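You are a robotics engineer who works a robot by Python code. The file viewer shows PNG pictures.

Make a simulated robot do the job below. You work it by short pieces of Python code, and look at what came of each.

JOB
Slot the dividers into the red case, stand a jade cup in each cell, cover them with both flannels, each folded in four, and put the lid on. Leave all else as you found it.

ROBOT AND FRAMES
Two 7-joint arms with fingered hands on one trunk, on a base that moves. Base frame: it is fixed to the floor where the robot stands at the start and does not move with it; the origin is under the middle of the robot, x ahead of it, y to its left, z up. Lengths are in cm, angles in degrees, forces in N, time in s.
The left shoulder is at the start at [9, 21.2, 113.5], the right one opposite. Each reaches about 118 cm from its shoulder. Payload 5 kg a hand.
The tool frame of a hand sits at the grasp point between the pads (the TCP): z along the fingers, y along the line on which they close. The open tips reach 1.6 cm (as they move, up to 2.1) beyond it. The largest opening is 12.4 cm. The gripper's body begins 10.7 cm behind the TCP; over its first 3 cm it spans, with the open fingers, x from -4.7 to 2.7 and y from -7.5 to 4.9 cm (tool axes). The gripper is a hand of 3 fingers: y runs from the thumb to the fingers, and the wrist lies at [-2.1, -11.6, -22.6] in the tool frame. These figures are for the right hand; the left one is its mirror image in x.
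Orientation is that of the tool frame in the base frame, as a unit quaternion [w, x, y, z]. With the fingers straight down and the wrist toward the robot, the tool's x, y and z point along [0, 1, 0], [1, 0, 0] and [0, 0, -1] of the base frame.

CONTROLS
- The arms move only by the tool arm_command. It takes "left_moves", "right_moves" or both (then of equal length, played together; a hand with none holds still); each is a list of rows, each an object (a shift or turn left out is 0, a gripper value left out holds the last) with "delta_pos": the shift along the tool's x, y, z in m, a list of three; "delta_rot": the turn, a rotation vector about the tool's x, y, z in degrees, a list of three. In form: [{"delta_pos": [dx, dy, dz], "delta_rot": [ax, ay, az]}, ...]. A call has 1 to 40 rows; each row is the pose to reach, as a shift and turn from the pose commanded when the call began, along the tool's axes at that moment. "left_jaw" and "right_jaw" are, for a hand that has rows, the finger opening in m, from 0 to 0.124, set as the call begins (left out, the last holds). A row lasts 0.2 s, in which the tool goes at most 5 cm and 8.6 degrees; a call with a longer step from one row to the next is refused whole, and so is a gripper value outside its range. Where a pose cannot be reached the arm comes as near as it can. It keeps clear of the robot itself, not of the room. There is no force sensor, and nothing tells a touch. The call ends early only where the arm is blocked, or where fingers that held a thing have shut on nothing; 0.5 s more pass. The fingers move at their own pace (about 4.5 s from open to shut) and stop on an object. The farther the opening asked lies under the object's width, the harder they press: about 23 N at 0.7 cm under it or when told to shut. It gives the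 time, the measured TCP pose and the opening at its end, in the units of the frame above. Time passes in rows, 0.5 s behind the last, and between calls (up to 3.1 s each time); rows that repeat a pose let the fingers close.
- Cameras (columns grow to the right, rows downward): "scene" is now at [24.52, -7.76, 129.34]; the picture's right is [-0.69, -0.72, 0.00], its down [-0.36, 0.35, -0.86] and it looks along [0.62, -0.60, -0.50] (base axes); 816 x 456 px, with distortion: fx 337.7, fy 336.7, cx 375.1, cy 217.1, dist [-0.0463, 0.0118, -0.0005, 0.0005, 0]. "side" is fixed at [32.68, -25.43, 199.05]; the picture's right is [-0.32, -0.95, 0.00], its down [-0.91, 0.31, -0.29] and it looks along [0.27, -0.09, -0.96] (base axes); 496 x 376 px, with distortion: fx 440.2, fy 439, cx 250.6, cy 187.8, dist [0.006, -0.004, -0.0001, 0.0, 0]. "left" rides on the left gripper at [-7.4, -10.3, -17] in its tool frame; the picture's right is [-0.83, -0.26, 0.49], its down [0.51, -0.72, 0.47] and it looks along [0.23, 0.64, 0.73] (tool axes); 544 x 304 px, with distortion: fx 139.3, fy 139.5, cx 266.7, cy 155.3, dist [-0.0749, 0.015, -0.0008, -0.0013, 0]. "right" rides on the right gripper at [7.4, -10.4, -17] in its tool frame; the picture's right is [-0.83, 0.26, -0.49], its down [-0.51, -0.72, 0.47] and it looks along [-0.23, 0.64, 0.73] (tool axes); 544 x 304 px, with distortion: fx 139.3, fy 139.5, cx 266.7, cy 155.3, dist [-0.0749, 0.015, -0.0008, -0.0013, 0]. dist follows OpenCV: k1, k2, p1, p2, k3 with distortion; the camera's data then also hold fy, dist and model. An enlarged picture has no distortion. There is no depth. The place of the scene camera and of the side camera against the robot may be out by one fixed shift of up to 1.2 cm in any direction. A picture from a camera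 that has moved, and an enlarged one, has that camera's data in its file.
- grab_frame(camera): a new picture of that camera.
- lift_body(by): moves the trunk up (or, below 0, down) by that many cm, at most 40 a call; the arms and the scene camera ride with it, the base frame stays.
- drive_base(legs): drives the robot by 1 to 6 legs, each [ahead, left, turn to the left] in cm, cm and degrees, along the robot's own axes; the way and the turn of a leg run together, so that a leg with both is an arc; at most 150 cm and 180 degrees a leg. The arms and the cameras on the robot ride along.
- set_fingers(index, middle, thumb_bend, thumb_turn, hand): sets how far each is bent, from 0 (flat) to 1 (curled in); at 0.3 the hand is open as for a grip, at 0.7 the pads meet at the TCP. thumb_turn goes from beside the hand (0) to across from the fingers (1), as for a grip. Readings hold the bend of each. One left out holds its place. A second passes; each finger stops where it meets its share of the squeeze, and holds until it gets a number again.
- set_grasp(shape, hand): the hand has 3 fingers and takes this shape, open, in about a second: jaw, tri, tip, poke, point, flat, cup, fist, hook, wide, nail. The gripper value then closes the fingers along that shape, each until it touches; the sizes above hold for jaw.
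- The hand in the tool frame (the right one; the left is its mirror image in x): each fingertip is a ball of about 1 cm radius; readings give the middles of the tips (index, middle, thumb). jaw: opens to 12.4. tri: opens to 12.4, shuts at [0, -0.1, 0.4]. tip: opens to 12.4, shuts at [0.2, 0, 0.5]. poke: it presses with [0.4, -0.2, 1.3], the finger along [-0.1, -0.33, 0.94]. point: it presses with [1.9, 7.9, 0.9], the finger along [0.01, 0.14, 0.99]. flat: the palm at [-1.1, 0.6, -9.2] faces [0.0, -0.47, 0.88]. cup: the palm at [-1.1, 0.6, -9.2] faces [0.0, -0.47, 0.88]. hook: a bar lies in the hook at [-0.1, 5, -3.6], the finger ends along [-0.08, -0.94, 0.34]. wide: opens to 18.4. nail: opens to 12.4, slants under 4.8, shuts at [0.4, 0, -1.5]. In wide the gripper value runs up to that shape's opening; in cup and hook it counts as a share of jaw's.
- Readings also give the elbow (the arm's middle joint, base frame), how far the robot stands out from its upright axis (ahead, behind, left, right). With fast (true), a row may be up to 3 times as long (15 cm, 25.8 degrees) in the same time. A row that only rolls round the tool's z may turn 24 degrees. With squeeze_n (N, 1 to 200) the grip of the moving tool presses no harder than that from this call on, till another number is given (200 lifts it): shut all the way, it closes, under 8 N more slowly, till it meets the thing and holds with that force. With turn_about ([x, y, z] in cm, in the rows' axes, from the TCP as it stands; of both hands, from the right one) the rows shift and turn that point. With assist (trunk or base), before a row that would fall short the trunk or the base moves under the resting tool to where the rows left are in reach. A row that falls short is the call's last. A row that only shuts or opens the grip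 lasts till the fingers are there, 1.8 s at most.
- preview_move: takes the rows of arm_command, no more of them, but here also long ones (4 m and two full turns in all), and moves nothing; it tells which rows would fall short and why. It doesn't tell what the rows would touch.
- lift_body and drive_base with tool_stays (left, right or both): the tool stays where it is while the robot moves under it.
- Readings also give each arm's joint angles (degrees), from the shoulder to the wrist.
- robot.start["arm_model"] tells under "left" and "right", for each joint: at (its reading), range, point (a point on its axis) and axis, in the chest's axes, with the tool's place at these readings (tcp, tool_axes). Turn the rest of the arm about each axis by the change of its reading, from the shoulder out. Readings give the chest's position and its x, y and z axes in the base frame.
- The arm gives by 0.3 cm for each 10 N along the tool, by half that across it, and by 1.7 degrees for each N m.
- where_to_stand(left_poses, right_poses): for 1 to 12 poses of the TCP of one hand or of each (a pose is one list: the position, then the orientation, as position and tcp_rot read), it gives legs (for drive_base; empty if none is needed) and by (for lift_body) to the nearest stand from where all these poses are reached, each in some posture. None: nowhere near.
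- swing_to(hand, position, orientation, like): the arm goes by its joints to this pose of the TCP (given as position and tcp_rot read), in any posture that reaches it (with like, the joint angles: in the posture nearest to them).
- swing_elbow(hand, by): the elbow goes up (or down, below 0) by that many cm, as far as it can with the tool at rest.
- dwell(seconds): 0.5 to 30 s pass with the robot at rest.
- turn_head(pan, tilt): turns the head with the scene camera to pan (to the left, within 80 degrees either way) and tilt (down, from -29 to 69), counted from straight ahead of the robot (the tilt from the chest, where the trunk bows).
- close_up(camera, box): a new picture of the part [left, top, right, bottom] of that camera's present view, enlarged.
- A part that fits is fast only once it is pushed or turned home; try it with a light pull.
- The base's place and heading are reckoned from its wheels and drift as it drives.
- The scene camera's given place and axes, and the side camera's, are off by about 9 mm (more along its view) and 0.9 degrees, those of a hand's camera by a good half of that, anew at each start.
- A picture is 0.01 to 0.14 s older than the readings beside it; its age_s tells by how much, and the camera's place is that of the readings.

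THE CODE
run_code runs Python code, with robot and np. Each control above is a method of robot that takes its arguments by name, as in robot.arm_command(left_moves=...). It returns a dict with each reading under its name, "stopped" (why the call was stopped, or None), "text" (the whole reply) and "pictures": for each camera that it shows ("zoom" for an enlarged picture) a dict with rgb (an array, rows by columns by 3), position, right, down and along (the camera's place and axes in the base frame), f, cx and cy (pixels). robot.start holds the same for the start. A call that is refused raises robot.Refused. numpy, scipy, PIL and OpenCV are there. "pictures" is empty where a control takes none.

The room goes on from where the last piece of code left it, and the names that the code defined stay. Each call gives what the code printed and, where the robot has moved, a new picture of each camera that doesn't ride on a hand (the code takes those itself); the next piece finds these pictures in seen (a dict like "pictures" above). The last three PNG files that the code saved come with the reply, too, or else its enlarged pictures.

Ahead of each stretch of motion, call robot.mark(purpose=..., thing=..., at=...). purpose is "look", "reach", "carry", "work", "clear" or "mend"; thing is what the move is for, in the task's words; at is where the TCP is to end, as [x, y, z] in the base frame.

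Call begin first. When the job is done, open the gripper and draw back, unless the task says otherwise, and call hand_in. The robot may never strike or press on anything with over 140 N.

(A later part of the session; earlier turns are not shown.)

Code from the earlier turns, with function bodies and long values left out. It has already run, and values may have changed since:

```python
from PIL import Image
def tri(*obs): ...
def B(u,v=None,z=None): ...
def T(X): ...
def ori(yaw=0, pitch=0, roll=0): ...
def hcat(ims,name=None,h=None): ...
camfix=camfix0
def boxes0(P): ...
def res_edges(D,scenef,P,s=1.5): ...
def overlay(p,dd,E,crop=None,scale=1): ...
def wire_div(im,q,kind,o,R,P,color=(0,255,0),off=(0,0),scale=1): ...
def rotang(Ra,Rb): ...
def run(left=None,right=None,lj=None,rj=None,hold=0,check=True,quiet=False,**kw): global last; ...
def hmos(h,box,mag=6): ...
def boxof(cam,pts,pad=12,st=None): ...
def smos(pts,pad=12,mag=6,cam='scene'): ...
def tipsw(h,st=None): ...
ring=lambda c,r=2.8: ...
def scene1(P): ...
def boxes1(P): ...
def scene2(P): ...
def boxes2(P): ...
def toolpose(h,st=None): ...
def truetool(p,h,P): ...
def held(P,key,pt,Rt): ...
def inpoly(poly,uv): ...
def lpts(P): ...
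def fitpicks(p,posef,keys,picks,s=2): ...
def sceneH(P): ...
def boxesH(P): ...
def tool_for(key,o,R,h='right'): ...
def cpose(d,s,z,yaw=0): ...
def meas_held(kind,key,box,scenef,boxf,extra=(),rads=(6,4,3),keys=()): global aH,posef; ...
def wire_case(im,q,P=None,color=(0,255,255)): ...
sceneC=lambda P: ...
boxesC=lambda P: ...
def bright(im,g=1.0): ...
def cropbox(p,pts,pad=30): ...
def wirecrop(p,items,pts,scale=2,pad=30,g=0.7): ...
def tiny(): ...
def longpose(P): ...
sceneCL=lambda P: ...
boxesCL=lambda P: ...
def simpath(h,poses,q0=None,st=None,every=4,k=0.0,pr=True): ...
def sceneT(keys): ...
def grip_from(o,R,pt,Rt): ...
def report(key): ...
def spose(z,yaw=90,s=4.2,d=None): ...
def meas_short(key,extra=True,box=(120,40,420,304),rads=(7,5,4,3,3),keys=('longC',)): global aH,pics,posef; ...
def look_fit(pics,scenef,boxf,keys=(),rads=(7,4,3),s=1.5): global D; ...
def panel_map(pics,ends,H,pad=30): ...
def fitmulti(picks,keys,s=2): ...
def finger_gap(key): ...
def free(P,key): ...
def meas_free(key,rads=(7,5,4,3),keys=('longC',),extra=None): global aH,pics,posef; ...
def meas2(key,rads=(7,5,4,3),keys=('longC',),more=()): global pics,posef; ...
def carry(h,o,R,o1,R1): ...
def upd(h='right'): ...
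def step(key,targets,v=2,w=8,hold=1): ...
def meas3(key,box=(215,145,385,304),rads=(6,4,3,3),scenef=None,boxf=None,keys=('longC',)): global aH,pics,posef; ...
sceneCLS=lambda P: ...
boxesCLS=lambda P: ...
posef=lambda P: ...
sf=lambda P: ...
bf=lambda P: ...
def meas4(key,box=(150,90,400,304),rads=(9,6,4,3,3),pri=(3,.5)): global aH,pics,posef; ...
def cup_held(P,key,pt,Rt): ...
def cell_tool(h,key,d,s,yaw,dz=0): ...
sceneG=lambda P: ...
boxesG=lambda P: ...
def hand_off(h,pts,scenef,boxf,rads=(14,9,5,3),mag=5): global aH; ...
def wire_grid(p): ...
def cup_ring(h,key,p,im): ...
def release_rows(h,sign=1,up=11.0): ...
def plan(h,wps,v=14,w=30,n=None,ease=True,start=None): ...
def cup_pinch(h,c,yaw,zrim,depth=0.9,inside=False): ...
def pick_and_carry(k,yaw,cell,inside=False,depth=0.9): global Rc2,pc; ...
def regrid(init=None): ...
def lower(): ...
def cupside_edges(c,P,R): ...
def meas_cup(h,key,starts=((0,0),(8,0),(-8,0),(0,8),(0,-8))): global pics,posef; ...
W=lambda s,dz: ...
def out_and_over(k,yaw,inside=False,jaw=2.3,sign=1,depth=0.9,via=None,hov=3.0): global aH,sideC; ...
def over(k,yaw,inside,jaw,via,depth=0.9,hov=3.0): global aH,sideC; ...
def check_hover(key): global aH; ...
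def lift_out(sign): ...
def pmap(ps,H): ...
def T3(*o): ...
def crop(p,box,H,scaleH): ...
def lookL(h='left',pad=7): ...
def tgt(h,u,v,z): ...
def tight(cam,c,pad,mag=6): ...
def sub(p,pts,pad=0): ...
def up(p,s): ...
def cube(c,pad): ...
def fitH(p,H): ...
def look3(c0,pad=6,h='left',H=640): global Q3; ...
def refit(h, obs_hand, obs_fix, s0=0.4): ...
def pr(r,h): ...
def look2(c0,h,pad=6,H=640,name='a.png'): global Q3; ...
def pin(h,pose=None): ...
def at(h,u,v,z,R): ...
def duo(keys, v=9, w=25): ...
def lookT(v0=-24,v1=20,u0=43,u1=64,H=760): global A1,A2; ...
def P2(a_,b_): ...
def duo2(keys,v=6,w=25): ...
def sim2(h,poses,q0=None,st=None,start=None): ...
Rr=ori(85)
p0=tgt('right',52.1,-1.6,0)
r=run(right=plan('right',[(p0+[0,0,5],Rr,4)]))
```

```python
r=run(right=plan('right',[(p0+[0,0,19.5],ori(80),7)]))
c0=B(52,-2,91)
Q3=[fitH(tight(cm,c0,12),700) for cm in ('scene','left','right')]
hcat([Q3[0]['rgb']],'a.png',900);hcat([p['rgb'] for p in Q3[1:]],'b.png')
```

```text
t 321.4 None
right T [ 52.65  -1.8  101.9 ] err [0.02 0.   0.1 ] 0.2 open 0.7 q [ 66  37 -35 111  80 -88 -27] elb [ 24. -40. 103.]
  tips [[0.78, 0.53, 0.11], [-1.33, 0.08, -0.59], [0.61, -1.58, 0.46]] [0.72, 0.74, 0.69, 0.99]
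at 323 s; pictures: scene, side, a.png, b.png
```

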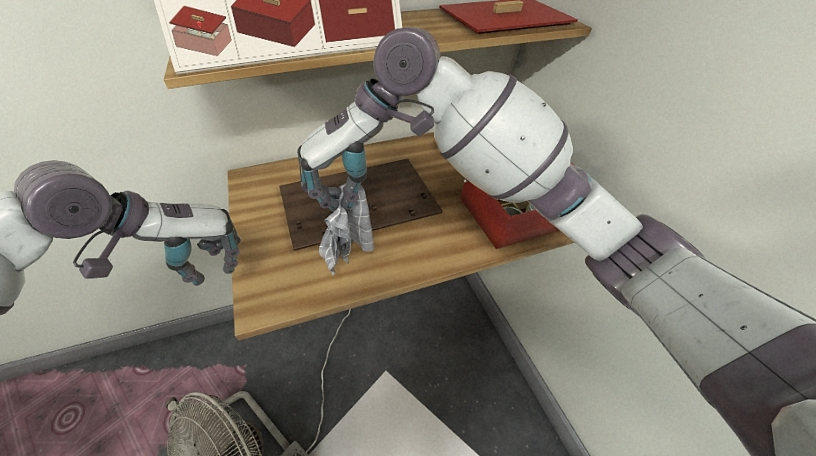

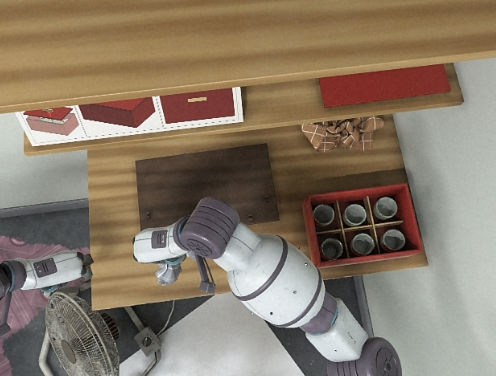

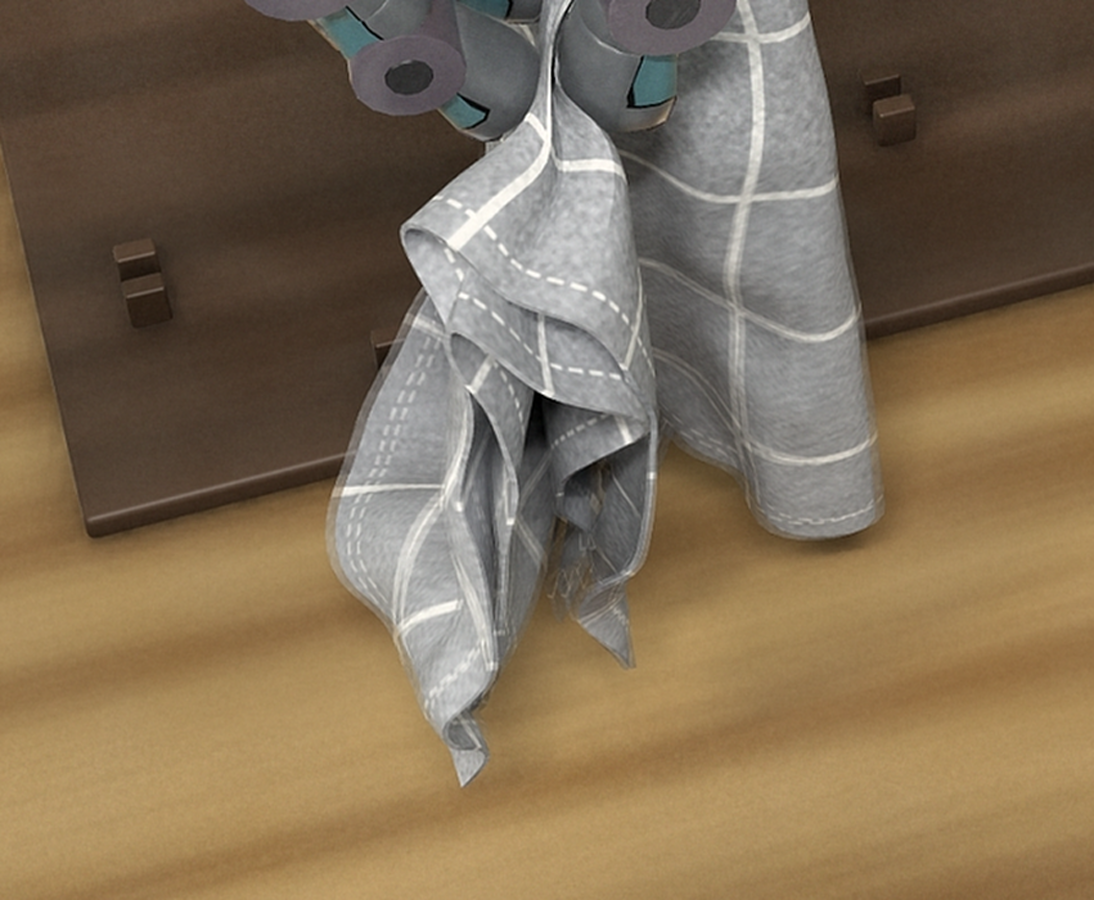

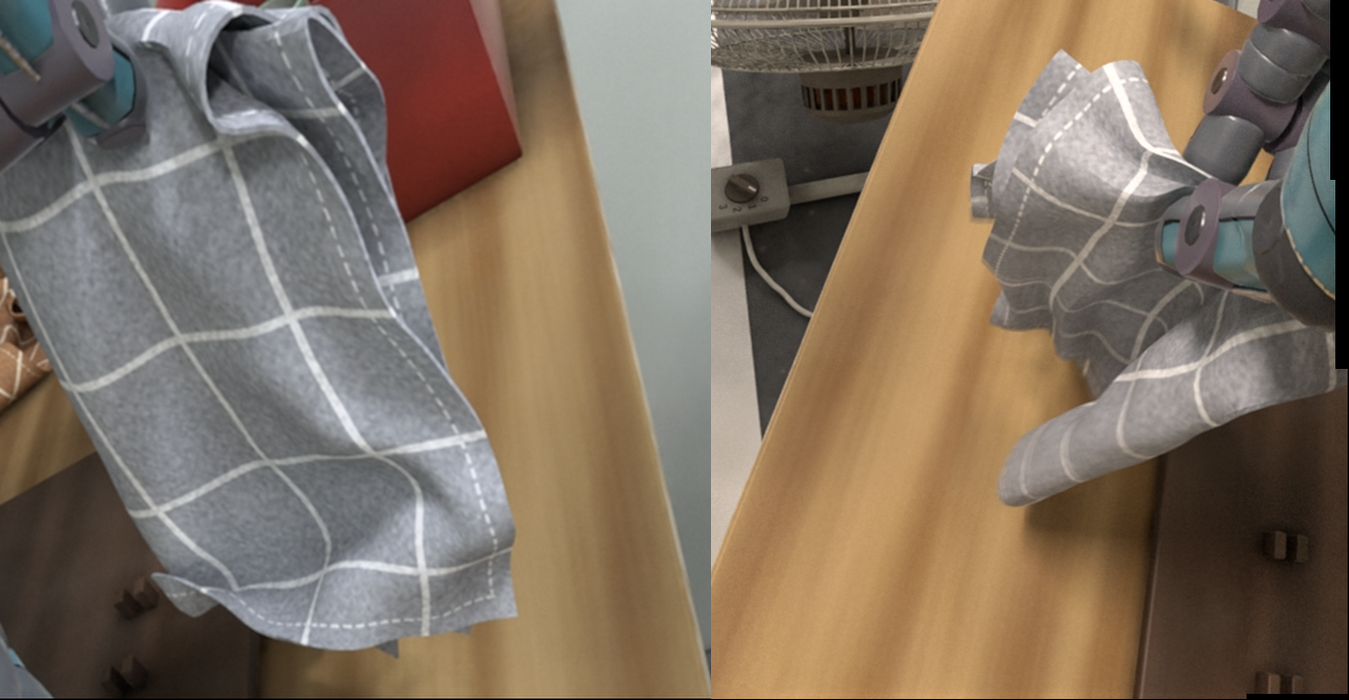

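```python
Q3=[fitH(tight(cm,B(53,-3,92),14),900) for cm in ('scene','left','right')]
Image.fromarray(Q3[0]['rgb']).save('a.png');Image.fromarray(Q3[1]['rgb']).save('b.png');Image.fromarray(Q3[2]['rgb']).save('c.png')
```

```text
at 324 s; pictures: a.png, b.png, c.png
```

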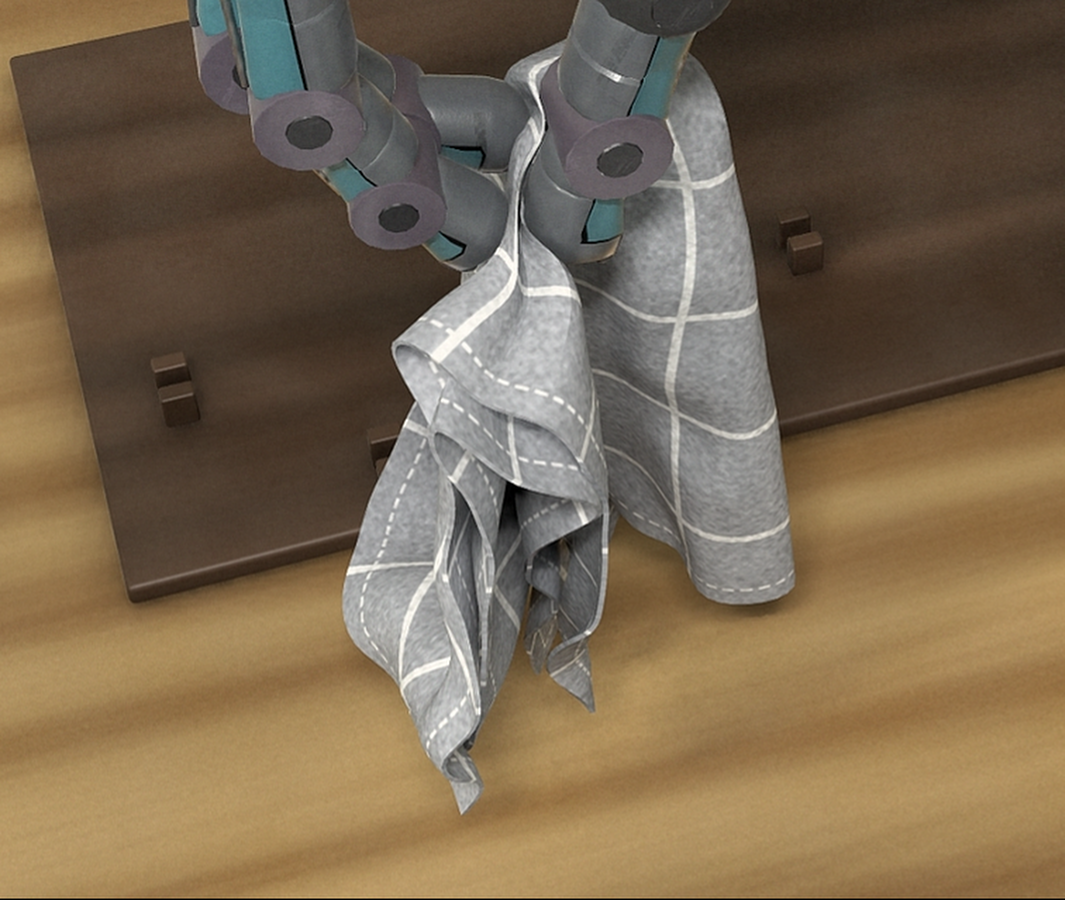

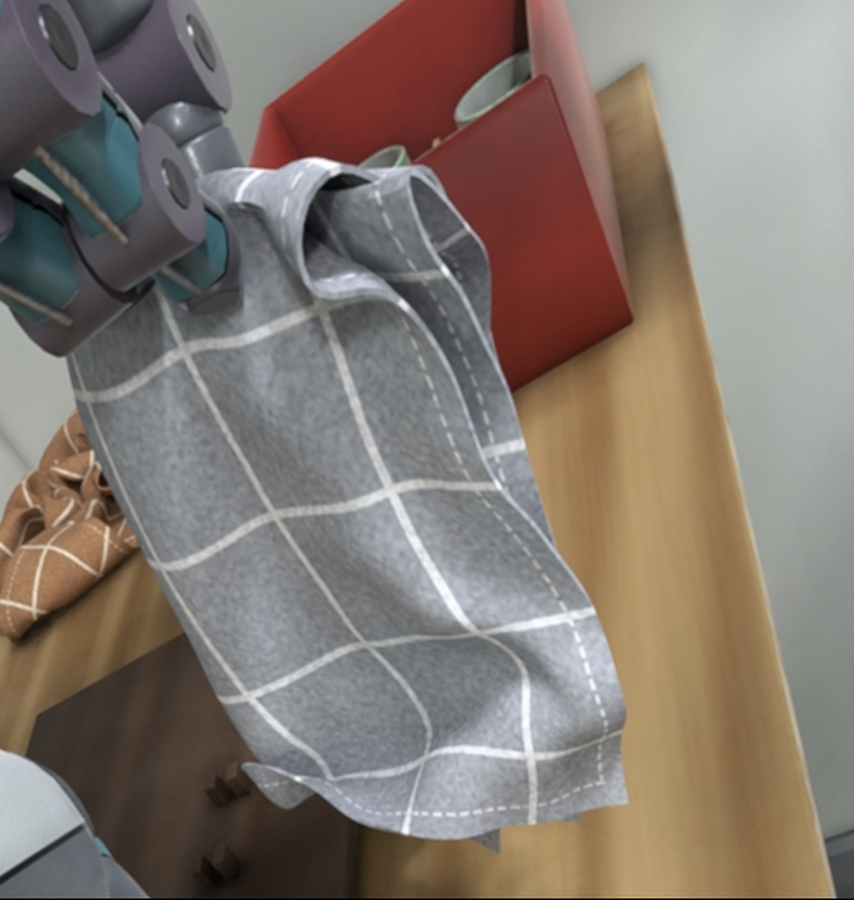

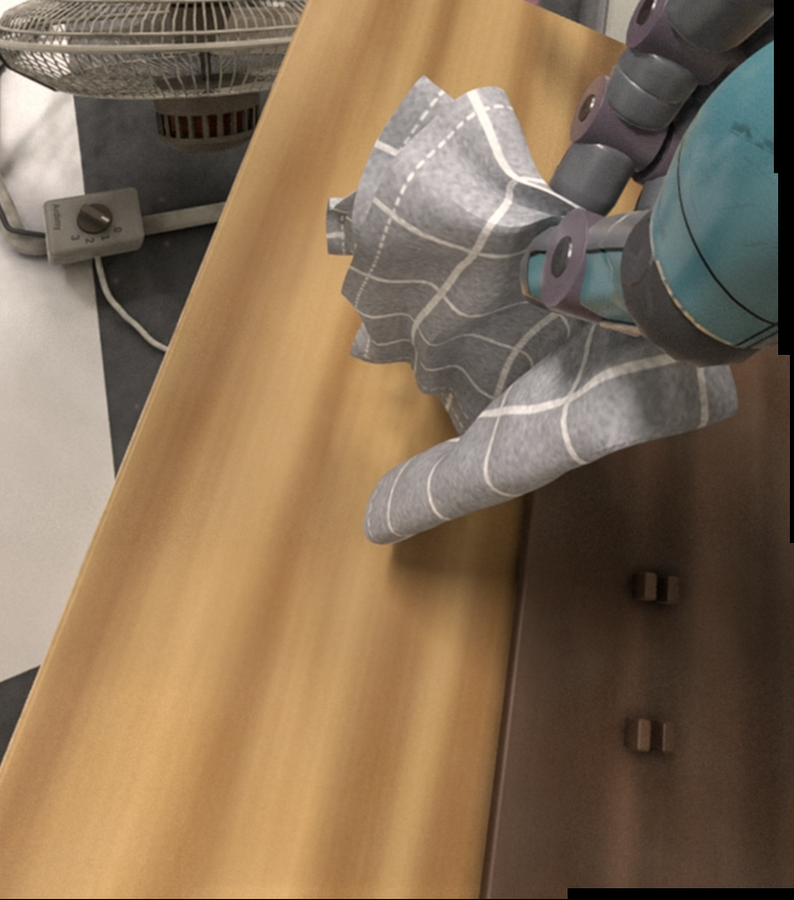

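```python
def TR(**o):
    X,e=tri(*[(camfix(Q3[{'s':0,'l':1,'r':2}[k]]),*v) for k,v in o.items()]); return T(X).round(1),e
print('wing bottom',TR(s=(775,600),r=(375,540)))
print('wing l9',TR(s=(770,533),r=(388,520)))
print('wing l6 x',TR(s=(690,186),r=(565,403)))
print('wing l7 x',TR(s=(680,320),r=(495,413)))
print('R near corner',TR(s=(594,712),r=(352,356),l=(499,852)))
print('L near corner',TR(s=(462,814),l=(627,803)))
print('L far corner',TR(s=(345,600),l=(245,763)))
print('top near',TR(s=(435,360),r=(473,93)))
print('L x',TR(s=(403,680),l=(531,757)))
```

```text
wing bottom (array([53.5, -8.4, 83.2]), [0.24, 0.24])
wing l9 (array([52.6, -8. , 87.3]), [0.26, 0.26])
wing l6 x (array([ 52.3,  -6.1, 100.3]), [0.25, 0.25])
wing l7 x (array([52.2, -5.8, 96.2]), [0.28, 0.28])
R near corner (array([52.3, -2.3, 82.2]), [0.6, 1.35, 1.32])
L near corner (array([48.2,  1.4, 85.3]), [0.14, 0.14])
L far corner (array([54. ,  3.1, 91.3]), [2.48, 2.48])
top near (array([ 48. ,   0.4, 101.5]), [0.25, 0.25])
L x (array([49.9,  2.1, 88.7]), [0.25, 0.25])
at 324 s; pictures: none, as the robot has not moved
```

```python
r=robot.set_fingers(middle=0.67,hand='right'); last=r; pr(r,'right')
Q3=[fitH(tight(cm,B(53,-3,92),14),800) for cm in ('scene','left','right')]
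hcat([Q3[0]['rgb'],Q3[2]['rgb']],'a.png')
```

```text
324.6 [ 52.66  -1.81 101.87] 0.62 [0.72, 0.67, 0.69, 1.0] [[0.78, 0.53, 0.11], [-1.51, 1.57, 0.47], [0.53, -1.57, 0.47]]
at 327 s; pictures: scene, side, a.png
```

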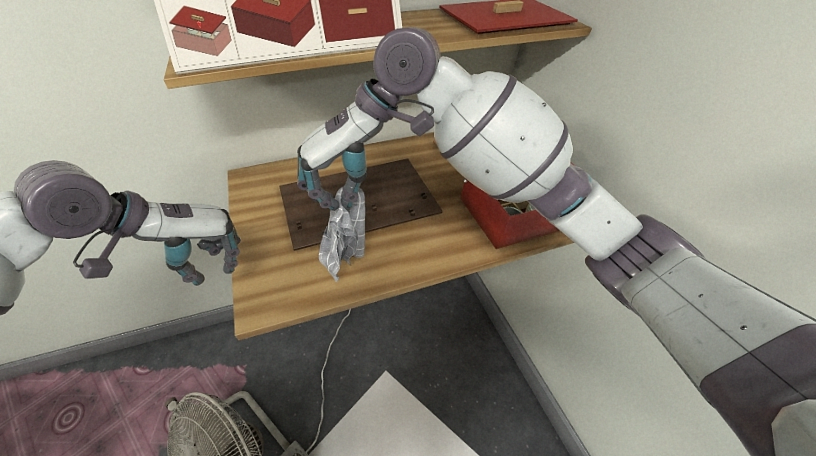

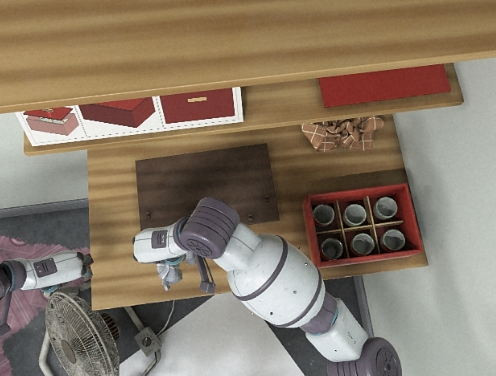

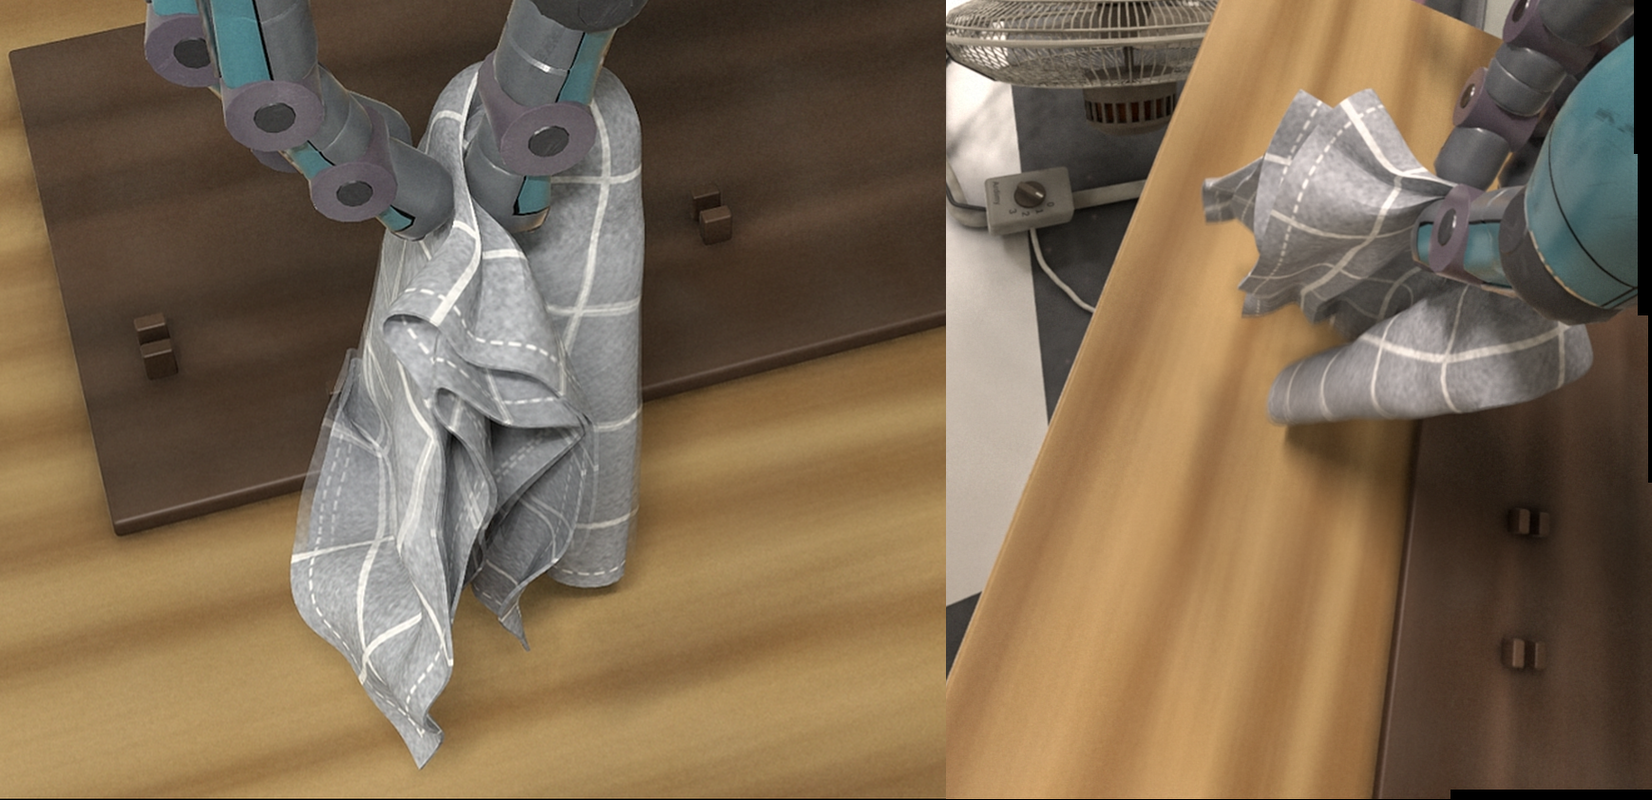

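```python
r=robot.set_fingers(middle=0.74,hand='right'); last=r; pr(r,'right')
Q3=[fitH(tight(cm,B(53,-3,92),14),800) for cm in ('scene','left','right')]
hcat([Q3[0]['rgb'],Q3[2]['rgb']],'a.png')
```

```text
328.1 [ 52.66  -1.81 101.87] 0.65 [0.72, 0.73, 0.69, 1.0] [[0.78, 0.53, 0.11], [-1.57, 0.15, -0.29], [0.49, -1.55, 0.48]]
at 329 s; pictures: scene, side, a.png
```

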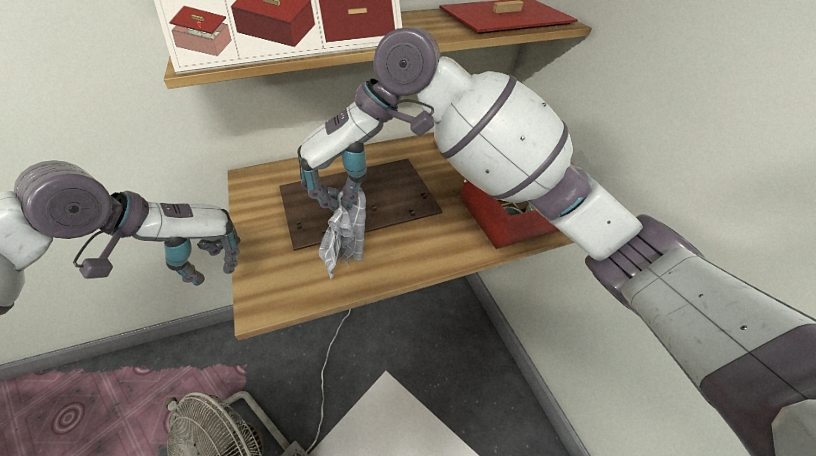

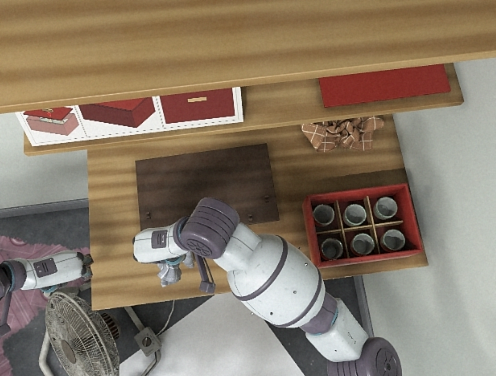

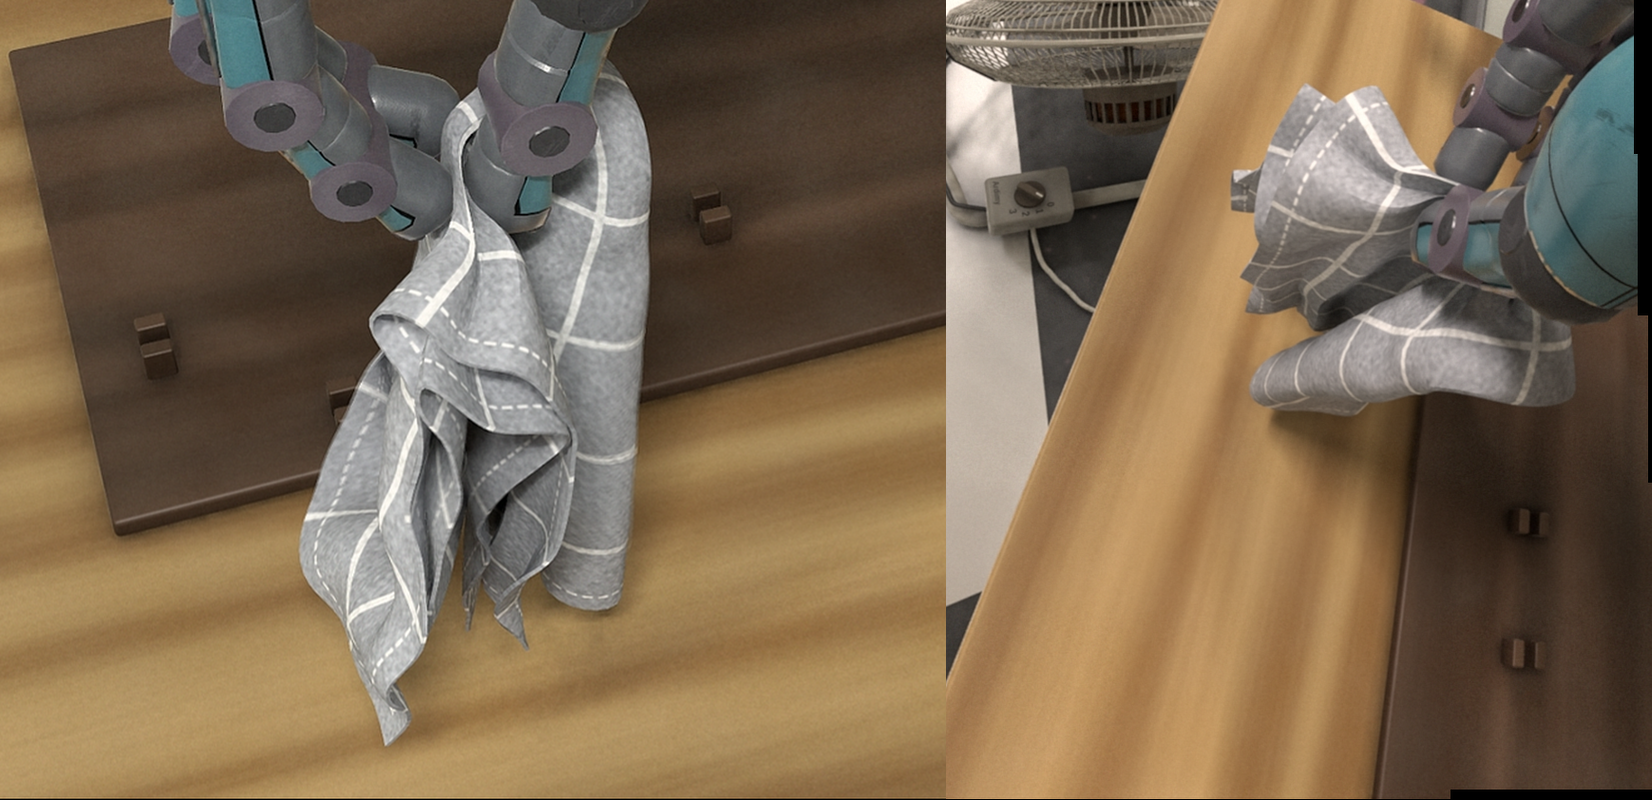

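```python
robot.mark(purpose='work',thing='grey flannel',at=[float(x) for x in B(52.5,10,83.5)])
wp=[(B(52.8,-9,101),ori(86),7),(B(52.8,-4,98),ori(88),6),(B(52.8,1.5,94.5),ori(88,-8),6),(B(52.8,6.5,89),ori(88,-18),6),(B(52.8,9.5,85),ori(88,-28),5)]
plR=plan('right',wp,w=20); o=simpath('right',plR,every=5)
plL=plan('left',[(B(49,37,95),ori(-65))],v=10); o=simpath('left',plL,every=20)
r=run(left=plL,right=plR)
lookT(-16,22)
```

```text
4 [ 53.  -8. 101.] [ 65  42 -32 109  86 -90 -37] m 25 e 0.0 elb [ 22. -44. 104.] wr [ 54. -20. 124.]
   9 [53. -6. 99.] [ 64  40 -34 108  85 -89 -40] m 26 e 0.0 elb [ 22. -42. 103.] wr [ 54. -18. 122.]
   14 [53. -1. 96.] [ 66  35 -41 107  78 -90 -36] m 25 e 0.0 elb [ 25. -38. 102.] wr [ 55. -10. 119.]
   19 [53.  4. 92.] [ 68  29 -48 105  70 -92 -32] m 23 e 0.0 elb [ 27. -34. 102.] wr [ 55.  -3. 117.]
   24 [53.  7. 88.] [ 70  24 -55 101  62 -94 -29] m 21 e 0.0 elb [ 30. -30. 101.] wr [ 55.   5. 113.]
   29 [53.  9. 85.] [ 72  20 -60  97  57 -97 -27] m 18 e 0.0 elb [ 31. -26. 101.] wr [ 55.  10. 110.]
   10 [49. 37. 95.] [ 69  74 -56 117  94 -55 -30] m 27 e 0.0 elb [ 10.  75. 120.] wr [ 46.  48. 118.]
t 335.2 None
left T [49.05 36.99 94.98] err [ 0.05 -0.01 -0.02] 0.2 open 3.8 q [ 69  74 -56 117  94 -55 -30] elb [ 10.  75. 120.]
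  tips [[-0.8, 0.99, 0.51], [1.34, -0.34, -5.73], [0.21, -4.17, 0.38]] [0.69, 0.93, 0.53, 1.0]
right T [52.9   9.54 85.03] err [0.1  0.04 0.03] 0.5 open 0.64 q [ 71  20 -60  96  57 -97 -27] elb [ 31. -26. 101.]
  tips [[0.9, 0.48, -0.05], [-1.57, 0.15, -0.29], [0.61, -1.65, 0.5]] [0.72, 0.73, 0.69, 0.99]
at 335 s; pictures: scene, side, a.png, b.png
```

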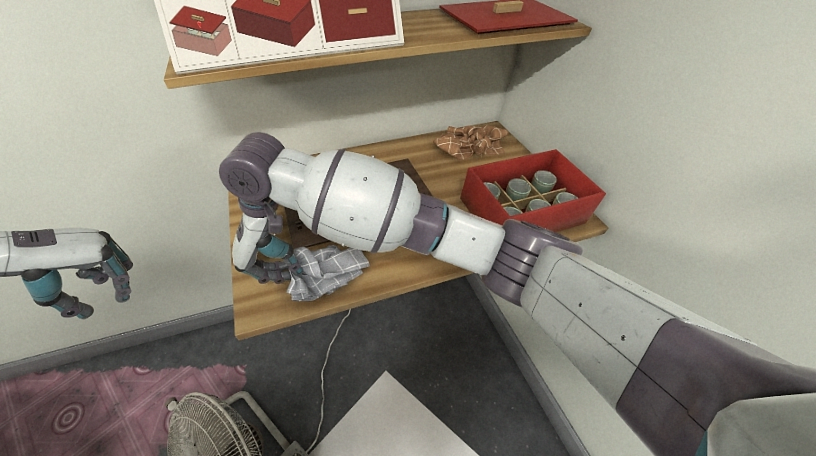

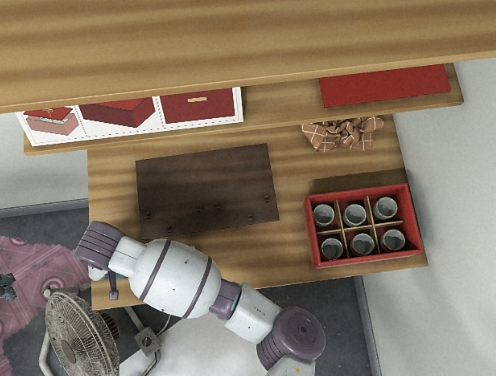

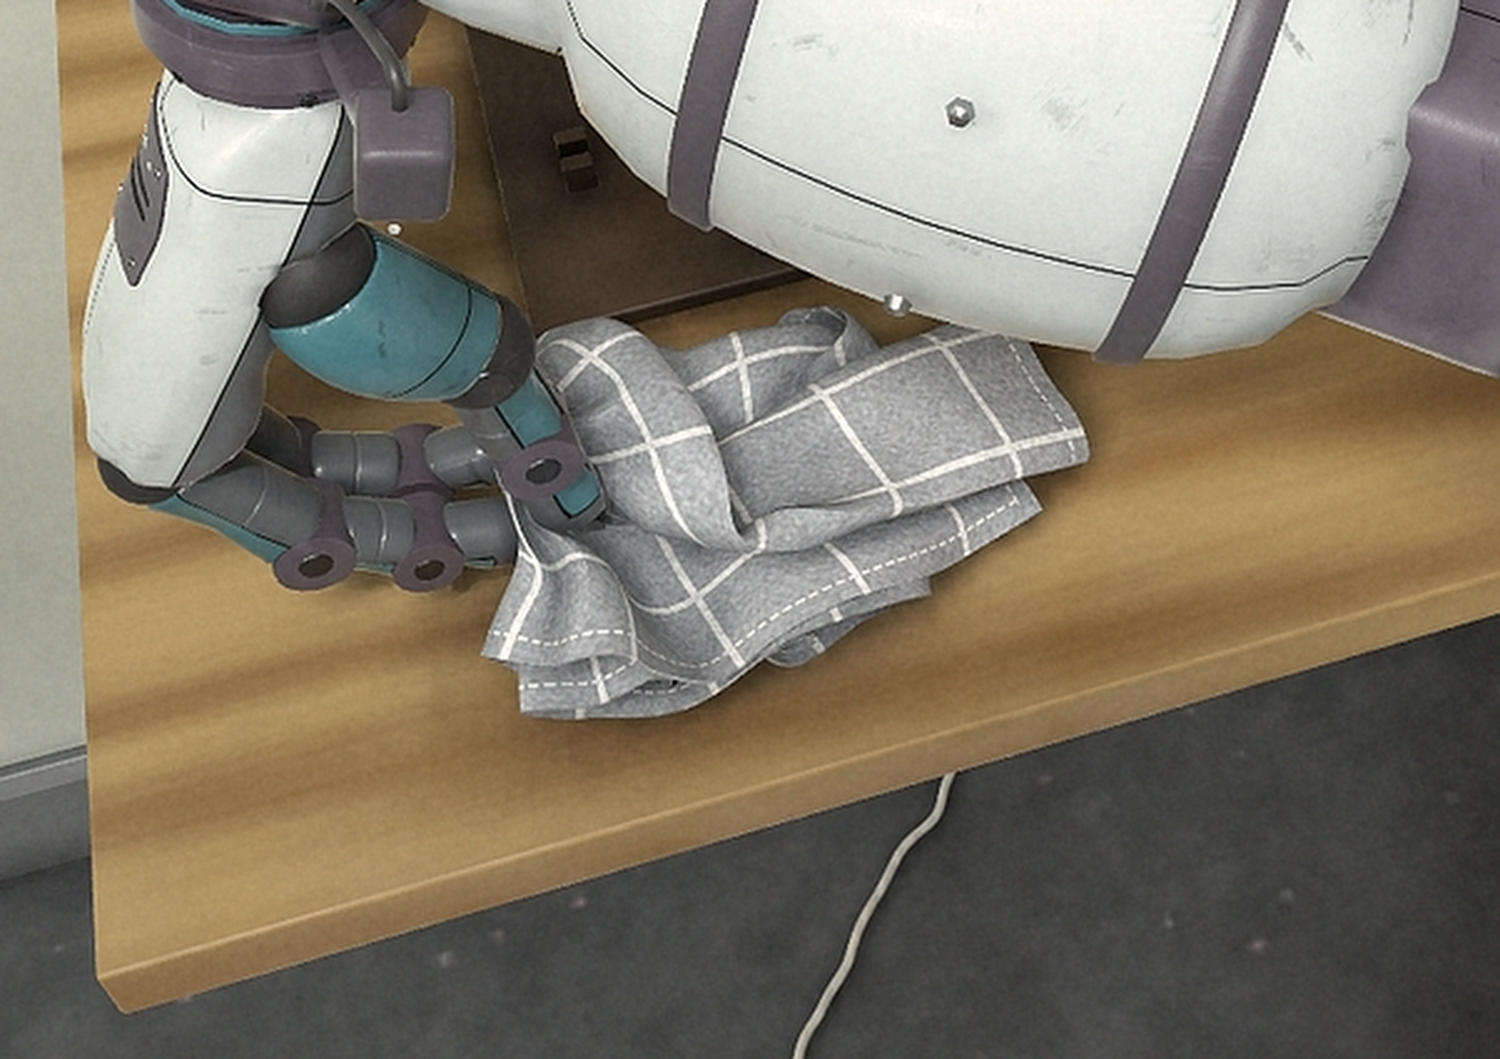

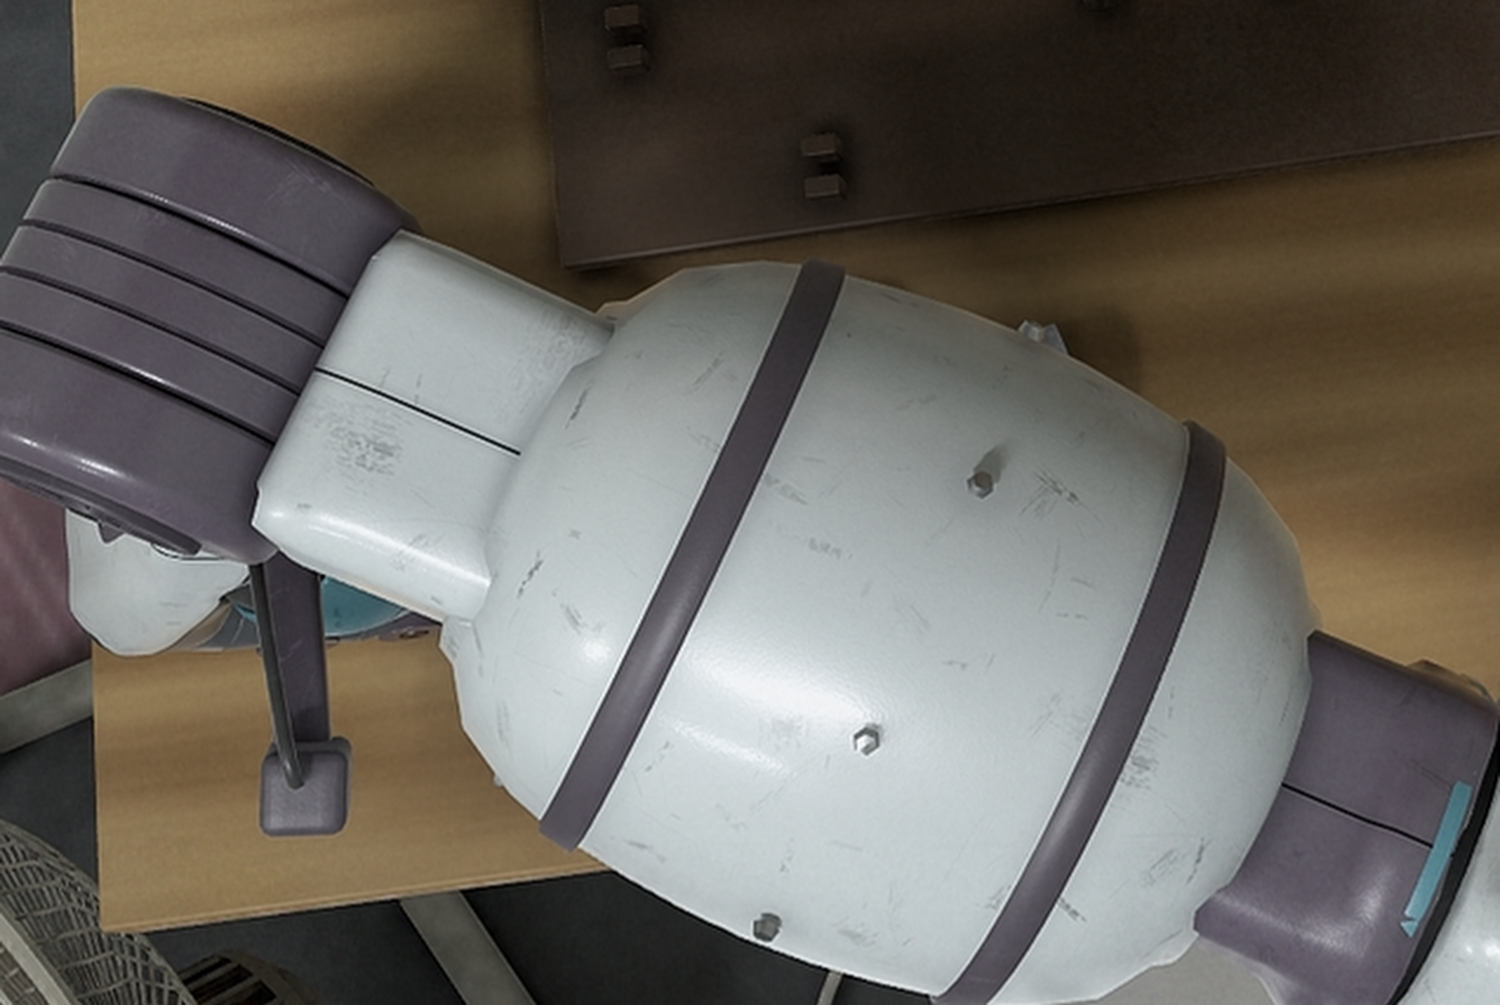

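```python
Q3=[fitH(tight(cm,B(52,2,82),11),800) for cm in ('scene','left','right')]
Image.fromarray(Q3[0]['rgb']).save('a.png');hcat([Q3[1]['rgb'],Q3[2]['rgb']],'b.png',700)
```

```text
at 335 s; pictures: a.png, b.png
```

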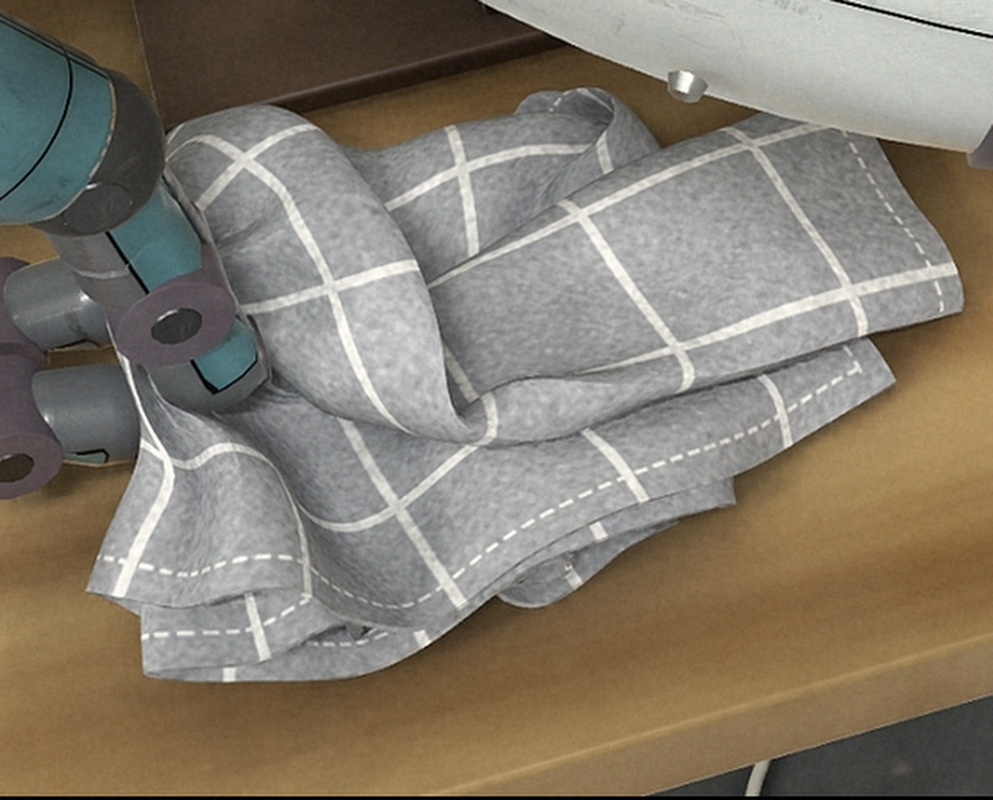

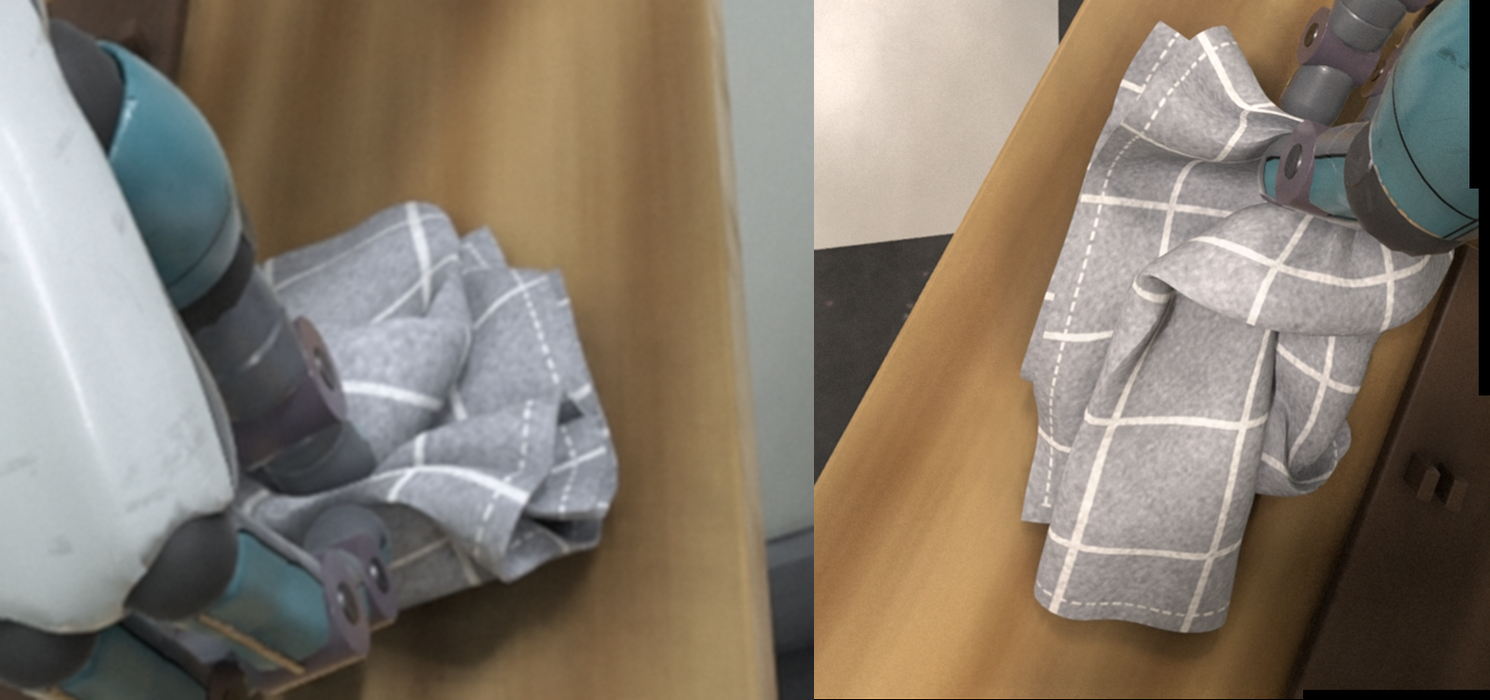

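```python
robot.mark(purpose='mend',thing='grey flannel',at=[float(x) for x in B(55,-24,103)])
wp=[(B(53,5,94),ori(88,-28),8),(B(54,-4,103),ori(88,-28),8),(B(55,-24,103.5),ori(88,-28),9)]
plR=plan('right',wp,w=20); o=simpath('right',plR,every=6)
r=run(right=plR)
Q3=[fitH(tight(cm,B(55,-24,93),14),800) for cm in ('scene','left','right')]
hcat([Q3[0]['rgb'],Q3[2]['rgb']],'a.png');hcat([Q3[1]['rgb']],'b.png')
```

```text
5 [53.  6. 92.] [  75   22  -56  101   62 -102  -26] m 13 e 0.0 elb [ 32. -29. 104.] wr [ 55.   7. 117.]
   11 [ 54.   1. 100.] [  79   27  -51  104   69 -108  -26] m 7 e 0.0 elb [ 33. -32. 107.] wr [ 56.   1. 126.]
   17 [ 54.  -8. 103.] [  79   34  -47  105   73 -110  -31] m 5 e 0.0 elb [ 31. -38. 109.] wr [ 56.  -7. 129.]
   23 [ 55. -18. 103.] [  77   43  -43  104   76 -109  -41] m 6 e 0.0 elb [ 26. -44. 111.] wr [ 57. -18. 129.]
   27 [ 55. -24. 103.] [  76   48  -41  103   77 -108  -46] m 7 e 0.0 elb [ 23. -47. 112.] wr [ 57. -24. 129.]
t 341.2 None
right T [ 55.02 -23.96 103.55] err [0.02 0.04 0.05] 0.2 open 0.64 q [  85   53  -54  103   83 -100  -45] elb [ 23. -49. 117.]
  tips [[0.9, 0.48, -0.05], [-1.57, 0.15, -0.29], [0.61, -1.65, 0.5]] [0.72, 0.73, 0.69, 0.99]
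at 343 s; pictures: scene, side, a.png, b.png
```

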